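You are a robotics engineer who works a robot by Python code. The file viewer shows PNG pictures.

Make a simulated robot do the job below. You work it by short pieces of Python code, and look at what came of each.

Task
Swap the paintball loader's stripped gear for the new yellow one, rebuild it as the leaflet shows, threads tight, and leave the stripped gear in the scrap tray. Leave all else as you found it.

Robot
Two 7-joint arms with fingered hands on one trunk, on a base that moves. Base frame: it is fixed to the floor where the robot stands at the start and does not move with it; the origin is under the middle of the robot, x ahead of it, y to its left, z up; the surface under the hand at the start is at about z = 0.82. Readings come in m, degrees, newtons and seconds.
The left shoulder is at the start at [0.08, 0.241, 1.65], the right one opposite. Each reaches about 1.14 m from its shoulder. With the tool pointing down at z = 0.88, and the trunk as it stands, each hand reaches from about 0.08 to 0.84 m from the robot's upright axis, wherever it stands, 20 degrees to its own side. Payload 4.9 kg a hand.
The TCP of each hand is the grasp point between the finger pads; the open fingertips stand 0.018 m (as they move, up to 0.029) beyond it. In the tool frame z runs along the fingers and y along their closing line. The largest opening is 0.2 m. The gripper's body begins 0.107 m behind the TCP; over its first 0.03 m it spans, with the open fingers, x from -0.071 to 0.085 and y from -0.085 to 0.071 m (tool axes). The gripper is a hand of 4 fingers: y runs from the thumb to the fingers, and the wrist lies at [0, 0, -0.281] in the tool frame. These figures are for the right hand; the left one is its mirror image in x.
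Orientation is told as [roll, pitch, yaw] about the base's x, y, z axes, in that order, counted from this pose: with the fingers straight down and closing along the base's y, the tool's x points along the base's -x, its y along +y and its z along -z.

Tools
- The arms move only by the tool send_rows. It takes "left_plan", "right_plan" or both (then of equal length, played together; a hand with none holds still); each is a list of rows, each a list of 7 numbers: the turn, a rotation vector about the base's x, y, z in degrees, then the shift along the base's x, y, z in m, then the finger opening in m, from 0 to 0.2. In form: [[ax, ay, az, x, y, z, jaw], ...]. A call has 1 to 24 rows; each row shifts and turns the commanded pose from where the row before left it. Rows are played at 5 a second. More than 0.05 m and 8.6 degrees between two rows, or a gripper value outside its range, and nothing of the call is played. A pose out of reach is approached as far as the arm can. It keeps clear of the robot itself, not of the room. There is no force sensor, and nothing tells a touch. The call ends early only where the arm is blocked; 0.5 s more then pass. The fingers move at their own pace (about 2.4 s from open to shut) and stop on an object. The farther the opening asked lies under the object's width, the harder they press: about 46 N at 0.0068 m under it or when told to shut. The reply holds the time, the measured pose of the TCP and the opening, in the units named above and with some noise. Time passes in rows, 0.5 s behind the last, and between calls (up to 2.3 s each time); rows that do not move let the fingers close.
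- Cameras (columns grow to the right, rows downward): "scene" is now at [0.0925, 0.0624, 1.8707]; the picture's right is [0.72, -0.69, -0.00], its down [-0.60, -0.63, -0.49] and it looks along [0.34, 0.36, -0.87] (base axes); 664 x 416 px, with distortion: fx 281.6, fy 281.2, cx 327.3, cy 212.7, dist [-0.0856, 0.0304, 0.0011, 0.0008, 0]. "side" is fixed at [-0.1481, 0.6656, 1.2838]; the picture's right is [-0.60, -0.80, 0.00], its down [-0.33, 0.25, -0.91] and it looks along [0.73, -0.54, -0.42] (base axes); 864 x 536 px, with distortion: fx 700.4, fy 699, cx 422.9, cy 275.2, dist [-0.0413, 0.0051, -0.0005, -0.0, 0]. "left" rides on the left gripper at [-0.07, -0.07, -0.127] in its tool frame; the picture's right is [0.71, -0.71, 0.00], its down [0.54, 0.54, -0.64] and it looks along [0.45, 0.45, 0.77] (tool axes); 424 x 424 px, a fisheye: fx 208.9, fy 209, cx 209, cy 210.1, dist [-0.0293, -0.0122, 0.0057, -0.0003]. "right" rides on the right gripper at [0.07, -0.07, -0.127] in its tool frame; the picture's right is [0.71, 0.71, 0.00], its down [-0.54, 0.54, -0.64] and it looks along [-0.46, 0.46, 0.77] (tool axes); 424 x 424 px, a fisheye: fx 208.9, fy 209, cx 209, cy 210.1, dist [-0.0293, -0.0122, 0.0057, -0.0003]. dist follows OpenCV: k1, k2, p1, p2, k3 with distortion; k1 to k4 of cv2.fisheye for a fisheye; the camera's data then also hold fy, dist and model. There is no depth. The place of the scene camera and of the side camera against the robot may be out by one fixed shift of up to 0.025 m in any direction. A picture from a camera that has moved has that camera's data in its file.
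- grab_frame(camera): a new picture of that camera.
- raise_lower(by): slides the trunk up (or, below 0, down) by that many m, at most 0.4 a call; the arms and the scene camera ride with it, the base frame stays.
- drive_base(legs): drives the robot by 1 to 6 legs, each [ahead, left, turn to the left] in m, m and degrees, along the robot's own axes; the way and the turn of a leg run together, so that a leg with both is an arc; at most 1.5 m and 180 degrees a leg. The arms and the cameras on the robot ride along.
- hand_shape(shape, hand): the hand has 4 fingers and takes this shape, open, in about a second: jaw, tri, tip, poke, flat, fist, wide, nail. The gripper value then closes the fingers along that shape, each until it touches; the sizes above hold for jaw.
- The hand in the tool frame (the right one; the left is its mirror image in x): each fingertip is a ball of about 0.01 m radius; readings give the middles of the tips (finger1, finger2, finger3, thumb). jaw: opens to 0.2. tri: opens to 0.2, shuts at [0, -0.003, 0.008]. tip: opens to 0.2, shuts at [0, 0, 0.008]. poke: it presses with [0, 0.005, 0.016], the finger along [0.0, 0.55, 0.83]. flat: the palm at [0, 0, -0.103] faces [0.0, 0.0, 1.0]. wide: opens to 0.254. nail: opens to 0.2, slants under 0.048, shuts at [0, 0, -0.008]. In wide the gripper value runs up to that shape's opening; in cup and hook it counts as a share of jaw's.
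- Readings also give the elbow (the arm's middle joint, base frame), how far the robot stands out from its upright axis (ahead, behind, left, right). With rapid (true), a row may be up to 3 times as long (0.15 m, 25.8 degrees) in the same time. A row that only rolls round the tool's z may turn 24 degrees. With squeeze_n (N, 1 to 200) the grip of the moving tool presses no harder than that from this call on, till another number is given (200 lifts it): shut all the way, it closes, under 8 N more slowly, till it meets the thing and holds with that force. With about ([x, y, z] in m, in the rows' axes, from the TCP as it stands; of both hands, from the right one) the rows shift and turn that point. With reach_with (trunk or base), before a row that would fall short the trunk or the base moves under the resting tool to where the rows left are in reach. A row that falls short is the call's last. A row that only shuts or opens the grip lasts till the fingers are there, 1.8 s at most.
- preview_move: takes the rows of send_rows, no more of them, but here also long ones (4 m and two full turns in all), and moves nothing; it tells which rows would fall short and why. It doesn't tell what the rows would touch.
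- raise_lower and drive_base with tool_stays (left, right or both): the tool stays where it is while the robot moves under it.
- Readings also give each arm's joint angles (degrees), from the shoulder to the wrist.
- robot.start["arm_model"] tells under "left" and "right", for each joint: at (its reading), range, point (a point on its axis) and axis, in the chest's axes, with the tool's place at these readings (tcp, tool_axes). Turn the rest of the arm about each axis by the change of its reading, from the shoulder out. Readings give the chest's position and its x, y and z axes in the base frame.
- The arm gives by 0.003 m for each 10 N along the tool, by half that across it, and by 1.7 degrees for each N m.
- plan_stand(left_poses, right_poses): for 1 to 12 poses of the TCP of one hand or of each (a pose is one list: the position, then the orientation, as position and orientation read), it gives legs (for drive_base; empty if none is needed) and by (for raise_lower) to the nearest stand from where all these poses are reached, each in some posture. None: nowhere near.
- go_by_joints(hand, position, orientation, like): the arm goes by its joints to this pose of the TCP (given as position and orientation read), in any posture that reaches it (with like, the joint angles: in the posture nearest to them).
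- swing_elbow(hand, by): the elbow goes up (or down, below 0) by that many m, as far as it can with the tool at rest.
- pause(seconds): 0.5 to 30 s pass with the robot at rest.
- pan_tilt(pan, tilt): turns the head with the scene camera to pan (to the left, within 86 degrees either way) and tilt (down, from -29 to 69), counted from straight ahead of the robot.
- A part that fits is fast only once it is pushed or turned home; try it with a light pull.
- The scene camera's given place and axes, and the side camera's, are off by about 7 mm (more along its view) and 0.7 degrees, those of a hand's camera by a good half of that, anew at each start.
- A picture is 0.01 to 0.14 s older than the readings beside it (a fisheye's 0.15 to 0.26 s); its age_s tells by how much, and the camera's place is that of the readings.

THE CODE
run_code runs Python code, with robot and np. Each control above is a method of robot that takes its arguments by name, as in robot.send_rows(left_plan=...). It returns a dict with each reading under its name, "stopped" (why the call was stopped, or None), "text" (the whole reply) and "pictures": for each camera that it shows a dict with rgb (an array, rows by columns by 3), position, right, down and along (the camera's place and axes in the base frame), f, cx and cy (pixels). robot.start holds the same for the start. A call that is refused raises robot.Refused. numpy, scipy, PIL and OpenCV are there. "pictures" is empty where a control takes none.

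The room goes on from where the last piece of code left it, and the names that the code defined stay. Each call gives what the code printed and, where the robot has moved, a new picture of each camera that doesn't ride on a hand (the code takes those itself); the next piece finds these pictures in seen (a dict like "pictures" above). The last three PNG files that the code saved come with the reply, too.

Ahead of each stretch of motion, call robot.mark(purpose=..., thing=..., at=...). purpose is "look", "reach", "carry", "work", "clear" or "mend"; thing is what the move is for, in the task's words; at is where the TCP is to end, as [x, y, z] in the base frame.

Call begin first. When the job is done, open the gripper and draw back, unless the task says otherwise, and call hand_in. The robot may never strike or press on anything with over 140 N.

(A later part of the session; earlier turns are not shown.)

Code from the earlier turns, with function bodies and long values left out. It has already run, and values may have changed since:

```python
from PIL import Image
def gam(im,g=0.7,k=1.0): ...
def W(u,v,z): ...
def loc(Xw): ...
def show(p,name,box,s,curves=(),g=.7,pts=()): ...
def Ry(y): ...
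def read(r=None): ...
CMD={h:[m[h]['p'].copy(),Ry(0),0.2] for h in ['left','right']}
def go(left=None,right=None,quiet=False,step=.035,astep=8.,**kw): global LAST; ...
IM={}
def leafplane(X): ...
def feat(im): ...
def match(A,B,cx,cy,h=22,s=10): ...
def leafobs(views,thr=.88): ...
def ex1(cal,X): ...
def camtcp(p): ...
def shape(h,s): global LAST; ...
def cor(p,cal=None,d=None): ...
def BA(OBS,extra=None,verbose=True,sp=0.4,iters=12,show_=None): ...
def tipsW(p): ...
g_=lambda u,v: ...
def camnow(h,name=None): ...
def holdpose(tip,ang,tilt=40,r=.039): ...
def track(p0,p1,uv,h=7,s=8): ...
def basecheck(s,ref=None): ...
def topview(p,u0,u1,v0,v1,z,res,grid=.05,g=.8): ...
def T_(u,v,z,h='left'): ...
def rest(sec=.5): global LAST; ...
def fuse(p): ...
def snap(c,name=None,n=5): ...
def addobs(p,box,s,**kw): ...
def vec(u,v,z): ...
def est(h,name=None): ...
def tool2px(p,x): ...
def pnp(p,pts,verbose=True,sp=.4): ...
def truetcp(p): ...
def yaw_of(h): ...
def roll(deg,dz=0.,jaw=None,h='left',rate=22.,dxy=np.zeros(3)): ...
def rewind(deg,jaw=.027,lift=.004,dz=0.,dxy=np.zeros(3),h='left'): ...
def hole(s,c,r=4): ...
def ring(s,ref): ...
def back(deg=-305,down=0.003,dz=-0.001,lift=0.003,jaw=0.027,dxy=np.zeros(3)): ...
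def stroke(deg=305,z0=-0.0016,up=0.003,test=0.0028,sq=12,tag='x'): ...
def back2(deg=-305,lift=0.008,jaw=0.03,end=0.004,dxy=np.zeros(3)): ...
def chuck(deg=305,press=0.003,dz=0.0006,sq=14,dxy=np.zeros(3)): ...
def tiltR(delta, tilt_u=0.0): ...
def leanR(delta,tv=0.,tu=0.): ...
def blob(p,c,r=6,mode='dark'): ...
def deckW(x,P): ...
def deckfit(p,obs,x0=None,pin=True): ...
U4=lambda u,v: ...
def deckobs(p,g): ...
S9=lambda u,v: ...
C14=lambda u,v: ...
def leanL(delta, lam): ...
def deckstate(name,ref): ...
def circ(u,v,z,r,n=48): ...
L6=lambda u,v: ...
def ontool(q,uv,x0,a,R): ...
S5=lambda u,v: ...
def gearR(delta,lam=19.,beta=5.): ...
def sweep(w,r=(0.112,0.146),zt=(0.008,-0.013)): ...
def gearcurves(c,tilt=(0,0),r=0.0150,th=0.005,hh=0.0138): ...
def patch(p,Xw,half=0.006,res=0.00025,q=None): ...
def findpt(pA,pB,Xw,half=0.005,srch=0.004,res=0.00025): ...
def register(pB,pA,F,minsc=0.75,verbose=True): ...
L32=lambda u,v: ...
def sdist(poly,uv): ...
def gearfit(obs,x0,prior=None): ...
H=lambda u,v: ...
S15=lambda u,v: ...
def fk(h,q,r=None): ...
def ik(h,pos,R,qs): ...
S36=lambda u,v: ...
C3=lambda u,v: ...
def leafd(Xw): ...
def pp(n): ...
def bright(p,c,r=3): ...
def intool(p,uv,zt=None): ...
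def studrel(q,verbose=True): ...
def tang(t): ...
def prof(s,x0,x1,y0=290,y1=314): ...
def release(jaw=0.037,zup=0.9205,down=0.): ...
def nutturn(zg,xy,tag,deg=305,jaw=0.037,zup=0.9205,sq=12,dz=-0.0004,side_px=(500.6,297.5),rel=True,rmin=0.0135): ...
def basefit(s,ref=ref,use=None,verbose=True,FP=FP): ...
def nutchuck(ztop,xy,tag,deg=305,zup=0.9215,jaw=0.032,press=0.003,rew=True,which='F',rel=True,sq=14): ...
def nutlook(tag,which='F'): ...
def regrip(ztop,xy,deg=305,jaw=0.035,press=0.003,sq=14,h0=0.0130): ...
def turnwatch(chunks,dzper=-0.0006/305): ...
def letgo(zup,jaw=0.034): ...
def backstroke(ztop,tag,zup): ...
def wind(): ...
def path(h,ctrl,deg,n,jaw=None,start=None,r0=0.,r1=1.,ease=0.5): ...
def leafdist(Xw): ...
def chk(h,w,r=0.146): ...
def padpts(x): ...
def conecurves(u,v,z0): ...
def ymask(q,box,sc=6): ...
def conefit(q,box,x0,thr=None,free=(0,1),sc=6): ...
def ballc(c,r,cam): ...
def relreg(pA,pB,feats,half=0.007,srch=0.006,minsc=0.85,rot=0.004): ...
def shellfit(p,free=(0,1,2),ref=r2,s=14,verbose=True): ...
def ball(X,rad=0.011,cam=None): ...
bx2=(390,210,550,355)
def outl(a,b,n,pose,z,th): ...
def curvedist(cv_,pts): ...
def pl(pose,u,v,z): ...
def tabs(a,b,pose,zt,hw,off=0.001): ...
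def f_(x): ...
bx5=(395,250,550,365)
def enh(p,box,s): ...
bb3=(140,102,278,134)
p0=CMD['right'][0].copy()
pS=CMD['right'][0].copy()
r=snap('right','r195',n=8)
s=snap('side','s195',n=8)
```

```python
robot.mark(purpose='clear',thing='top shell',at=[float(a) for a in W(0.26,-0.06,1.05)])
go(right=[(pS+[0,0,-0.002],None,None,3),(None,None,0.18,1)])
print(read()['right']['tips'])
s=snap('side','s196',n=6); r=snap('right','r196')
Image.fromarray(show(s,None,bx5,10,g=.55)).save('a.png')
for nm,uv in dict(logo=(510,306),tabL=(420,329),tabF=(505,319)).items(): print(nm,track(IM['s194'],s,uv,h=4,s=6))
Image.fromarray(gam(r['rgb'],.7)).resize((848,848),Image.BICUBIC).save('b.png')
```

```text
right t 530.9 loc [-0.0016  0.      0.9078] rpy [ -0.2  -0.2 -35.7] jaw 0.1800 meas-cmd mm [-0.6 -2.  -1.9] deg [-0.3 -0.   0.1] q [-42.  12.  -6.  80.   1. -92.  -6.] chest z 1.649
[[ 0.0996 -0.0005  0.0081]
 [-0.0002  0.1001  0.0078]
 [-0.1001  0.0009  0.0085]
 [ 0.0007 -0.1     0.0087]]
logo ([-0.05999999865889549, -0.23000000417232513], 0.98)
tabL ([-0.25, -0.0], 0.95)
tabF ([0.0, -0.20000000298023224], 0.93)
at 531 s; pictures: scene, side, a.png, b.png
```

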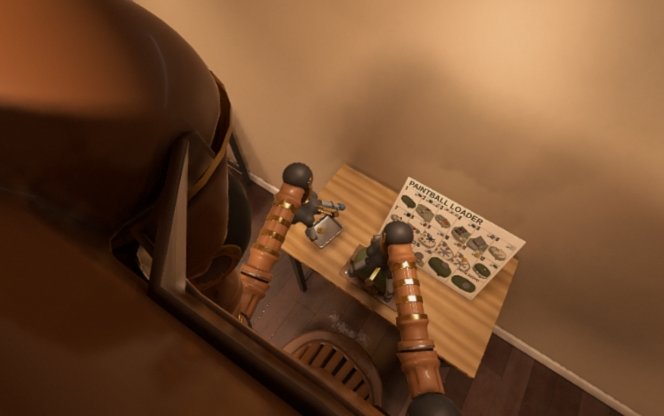

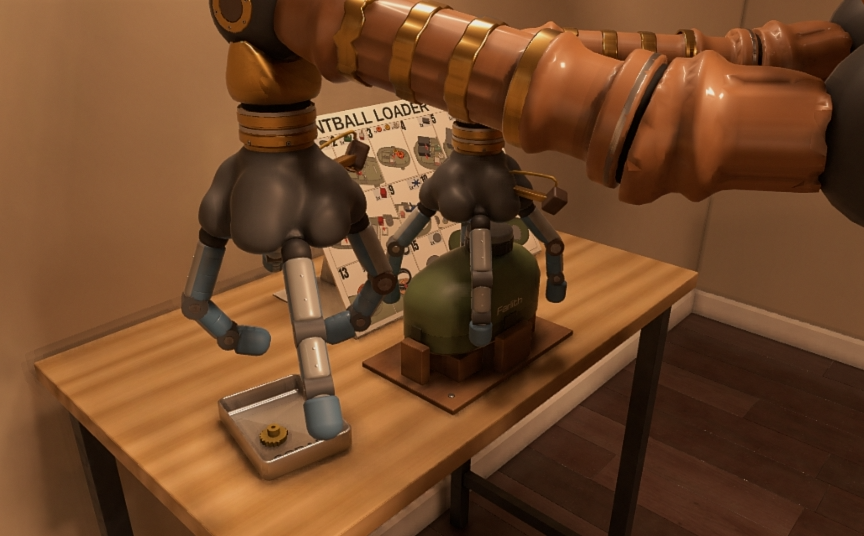

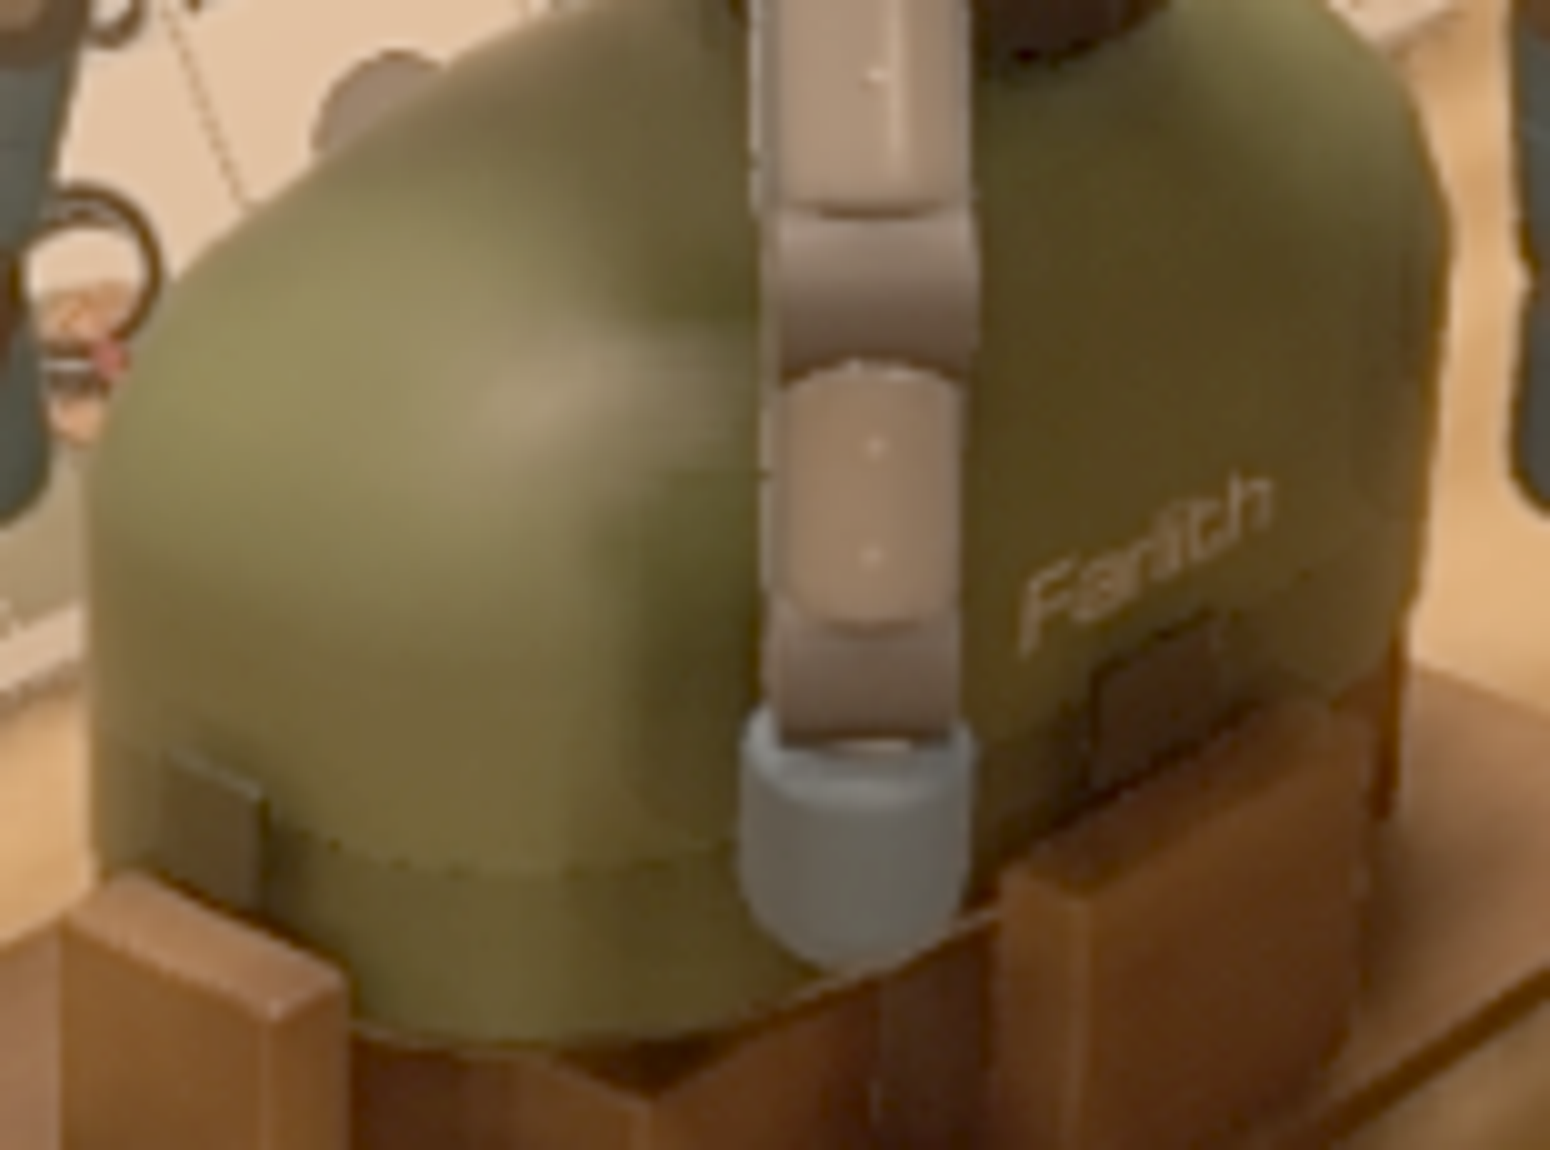

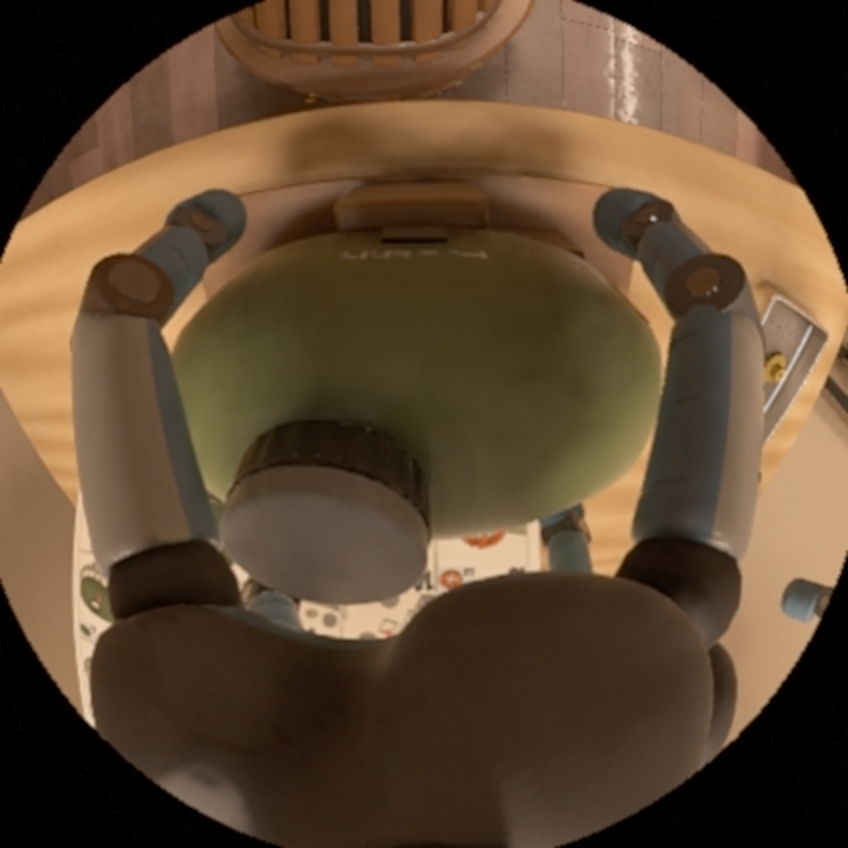

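```python
p0=CMD['right'][0].copy(); Rr=CMD['right'][1]
w=path('right',[p0+[0,0,0.15],p0+[0,0,0.16],W(0.05,-0.02,1.07),W(0.27,-0.07,1.06)],0,14,ease=0.5)
rows=chk('right',w,r=0.11); print([loc(a[0]).round(3).tolist() for a in w])
pv=robot.preview_move(right_plan=rows); print(pv['text'][:80])
assert 'every row is in reach' in pv['text']
assert all(a[0][2]>1.005 or np.linalg.norm(a[0][:2]-p0[:2])<0.014 for a in w)
go(right=w)
s=snap('side','s197',n=6); c=snap('scene','c197'); r=snap('right','r197')
Image.fromarray(np.hstack([show(IM['s1'],None,bx2,4.5),show(s,None,bx2,4.5)])).save('a.png')
Image.fromarray(np.vstack([gam(robot.start['pictures']['side']['rgb'],.8),gam(s['rgb'],.8)])).save('b.png')
Image.fromarray(np.hstack([gam(robot.start['pictures']['scene']['rgb'],.8)[140:400,250:560],gam(c['rgb'],.8)[140:400,250:560]])).resize((1860,780),Image.BICUBIC).save('c.png')
```

```text
rows 14 max step 0.036 deg 0.0
leaf clearance [np.float64(0.085), np.float64(0.097), np.float64(0.11), np.float64(0.126), np.float64(0.145), np.float64(0.162), np.float64(0.172), np.float64(0.181), np.float64(0.188), np.float64(0.194), np.float64(0.2), np.float64(0.205), np.float64(0.209), np.float64(0.212)]
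[[-0.003, 0.001, 0.927], [-0.003, 0.001, 0.95], [-0.003, 0.001, 0.978], [-0.001, 0.0, 1.009], [0.009, -0.003, 1.041], [0.036, -0.011, 1.06], [0.071, -0.021, 1.065], [0.106, -0.03, 1.066], [0.141, -0.039, 1.065], [0.174, -0.047, 1.064], [0.204, -0.055, 1.063], [0.23, -0.061, 1.062], [0.253, -0.066, 1.061], [0.27, -0.07, 1.06]]
every row is in reach
right fingertips at the last pose, as now bent (base frame
right t 538.2 loc [ 0.2728 -0.0697  1.061 ] rpy [ -0.1  -0.1 -35.7] jaw 0.1801 meas-cmd mm [ 0.8 -2.7  1. ] deg [-0.1 -0.   0.1] q [  57.   54. -119.  124.   45.  -91.   22.] chest z 1.6505
at 538 s; pictures: scene, side, a.png, b.png, c.png
```

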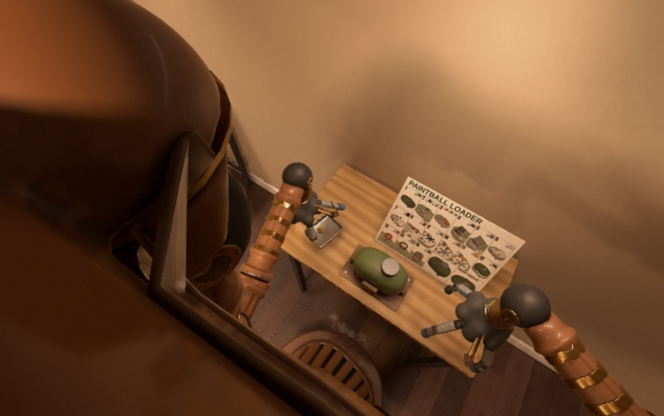

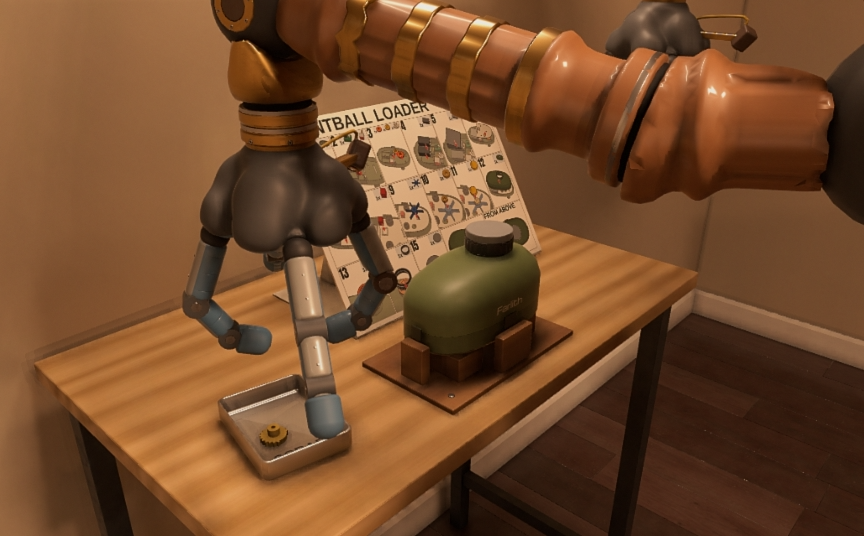

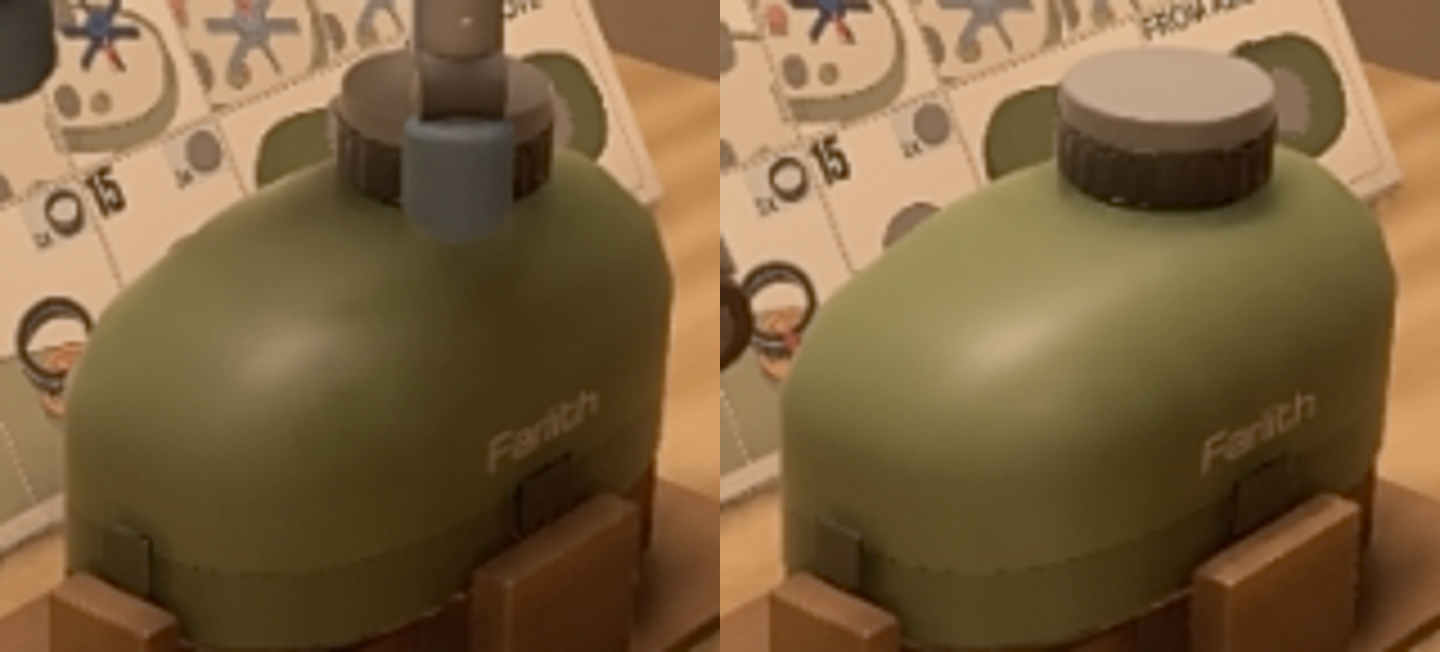

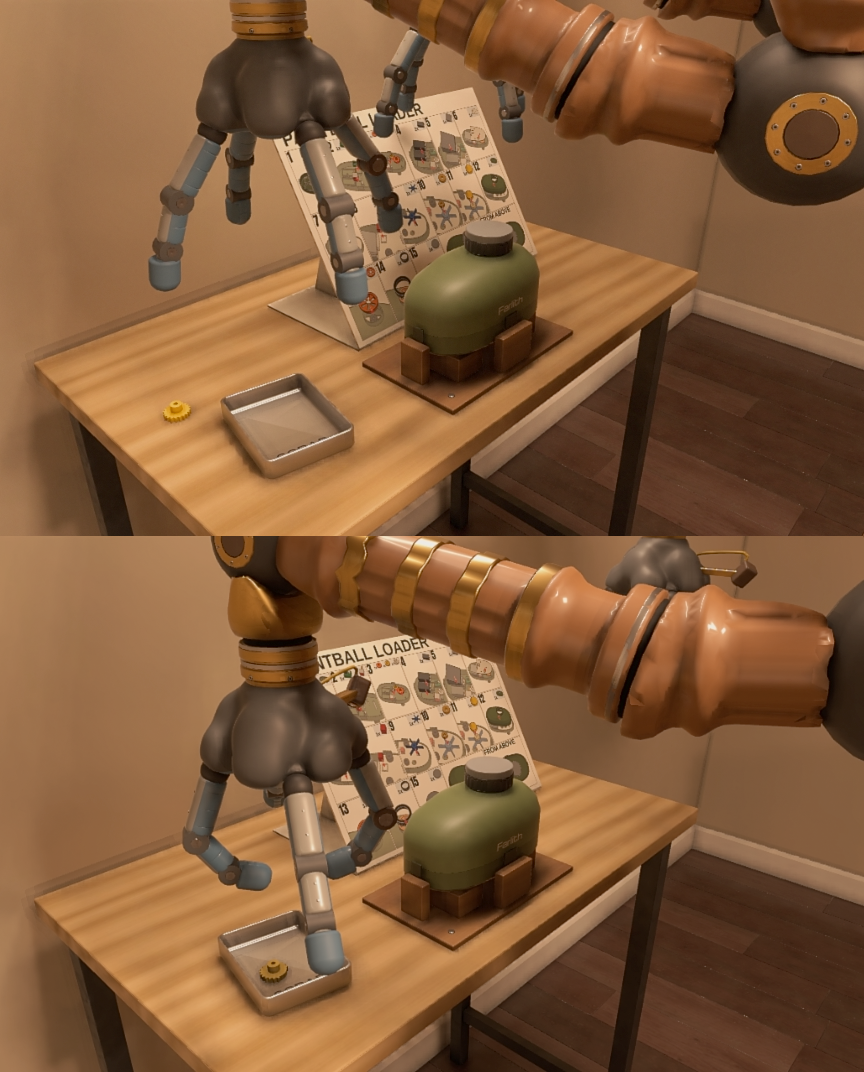

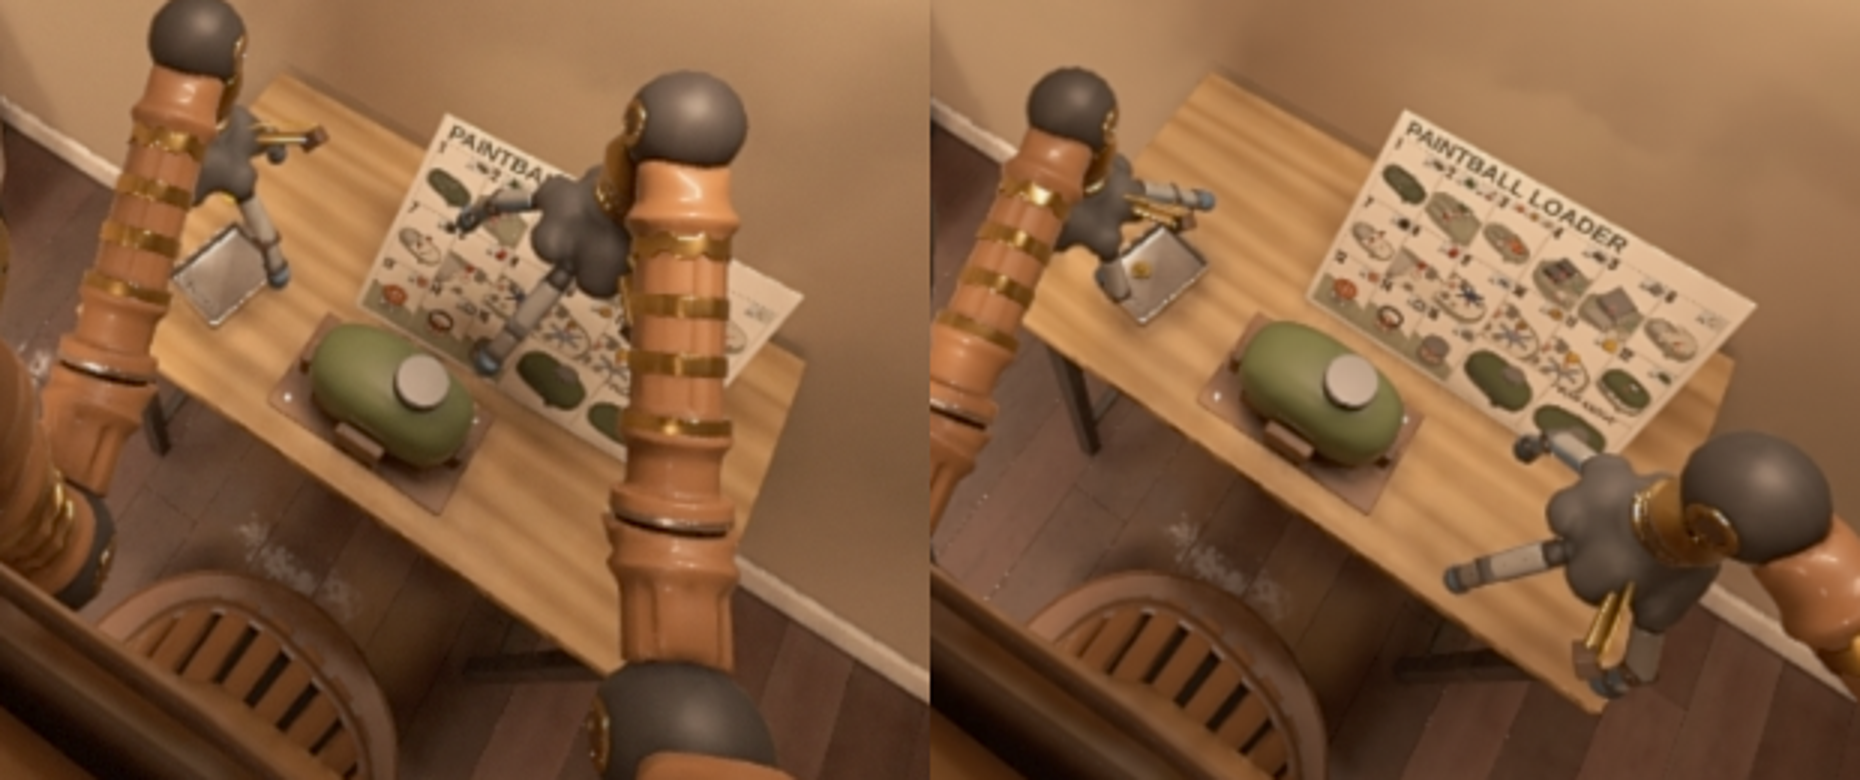

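Request:
hand_in()

```text
Handed in.
```

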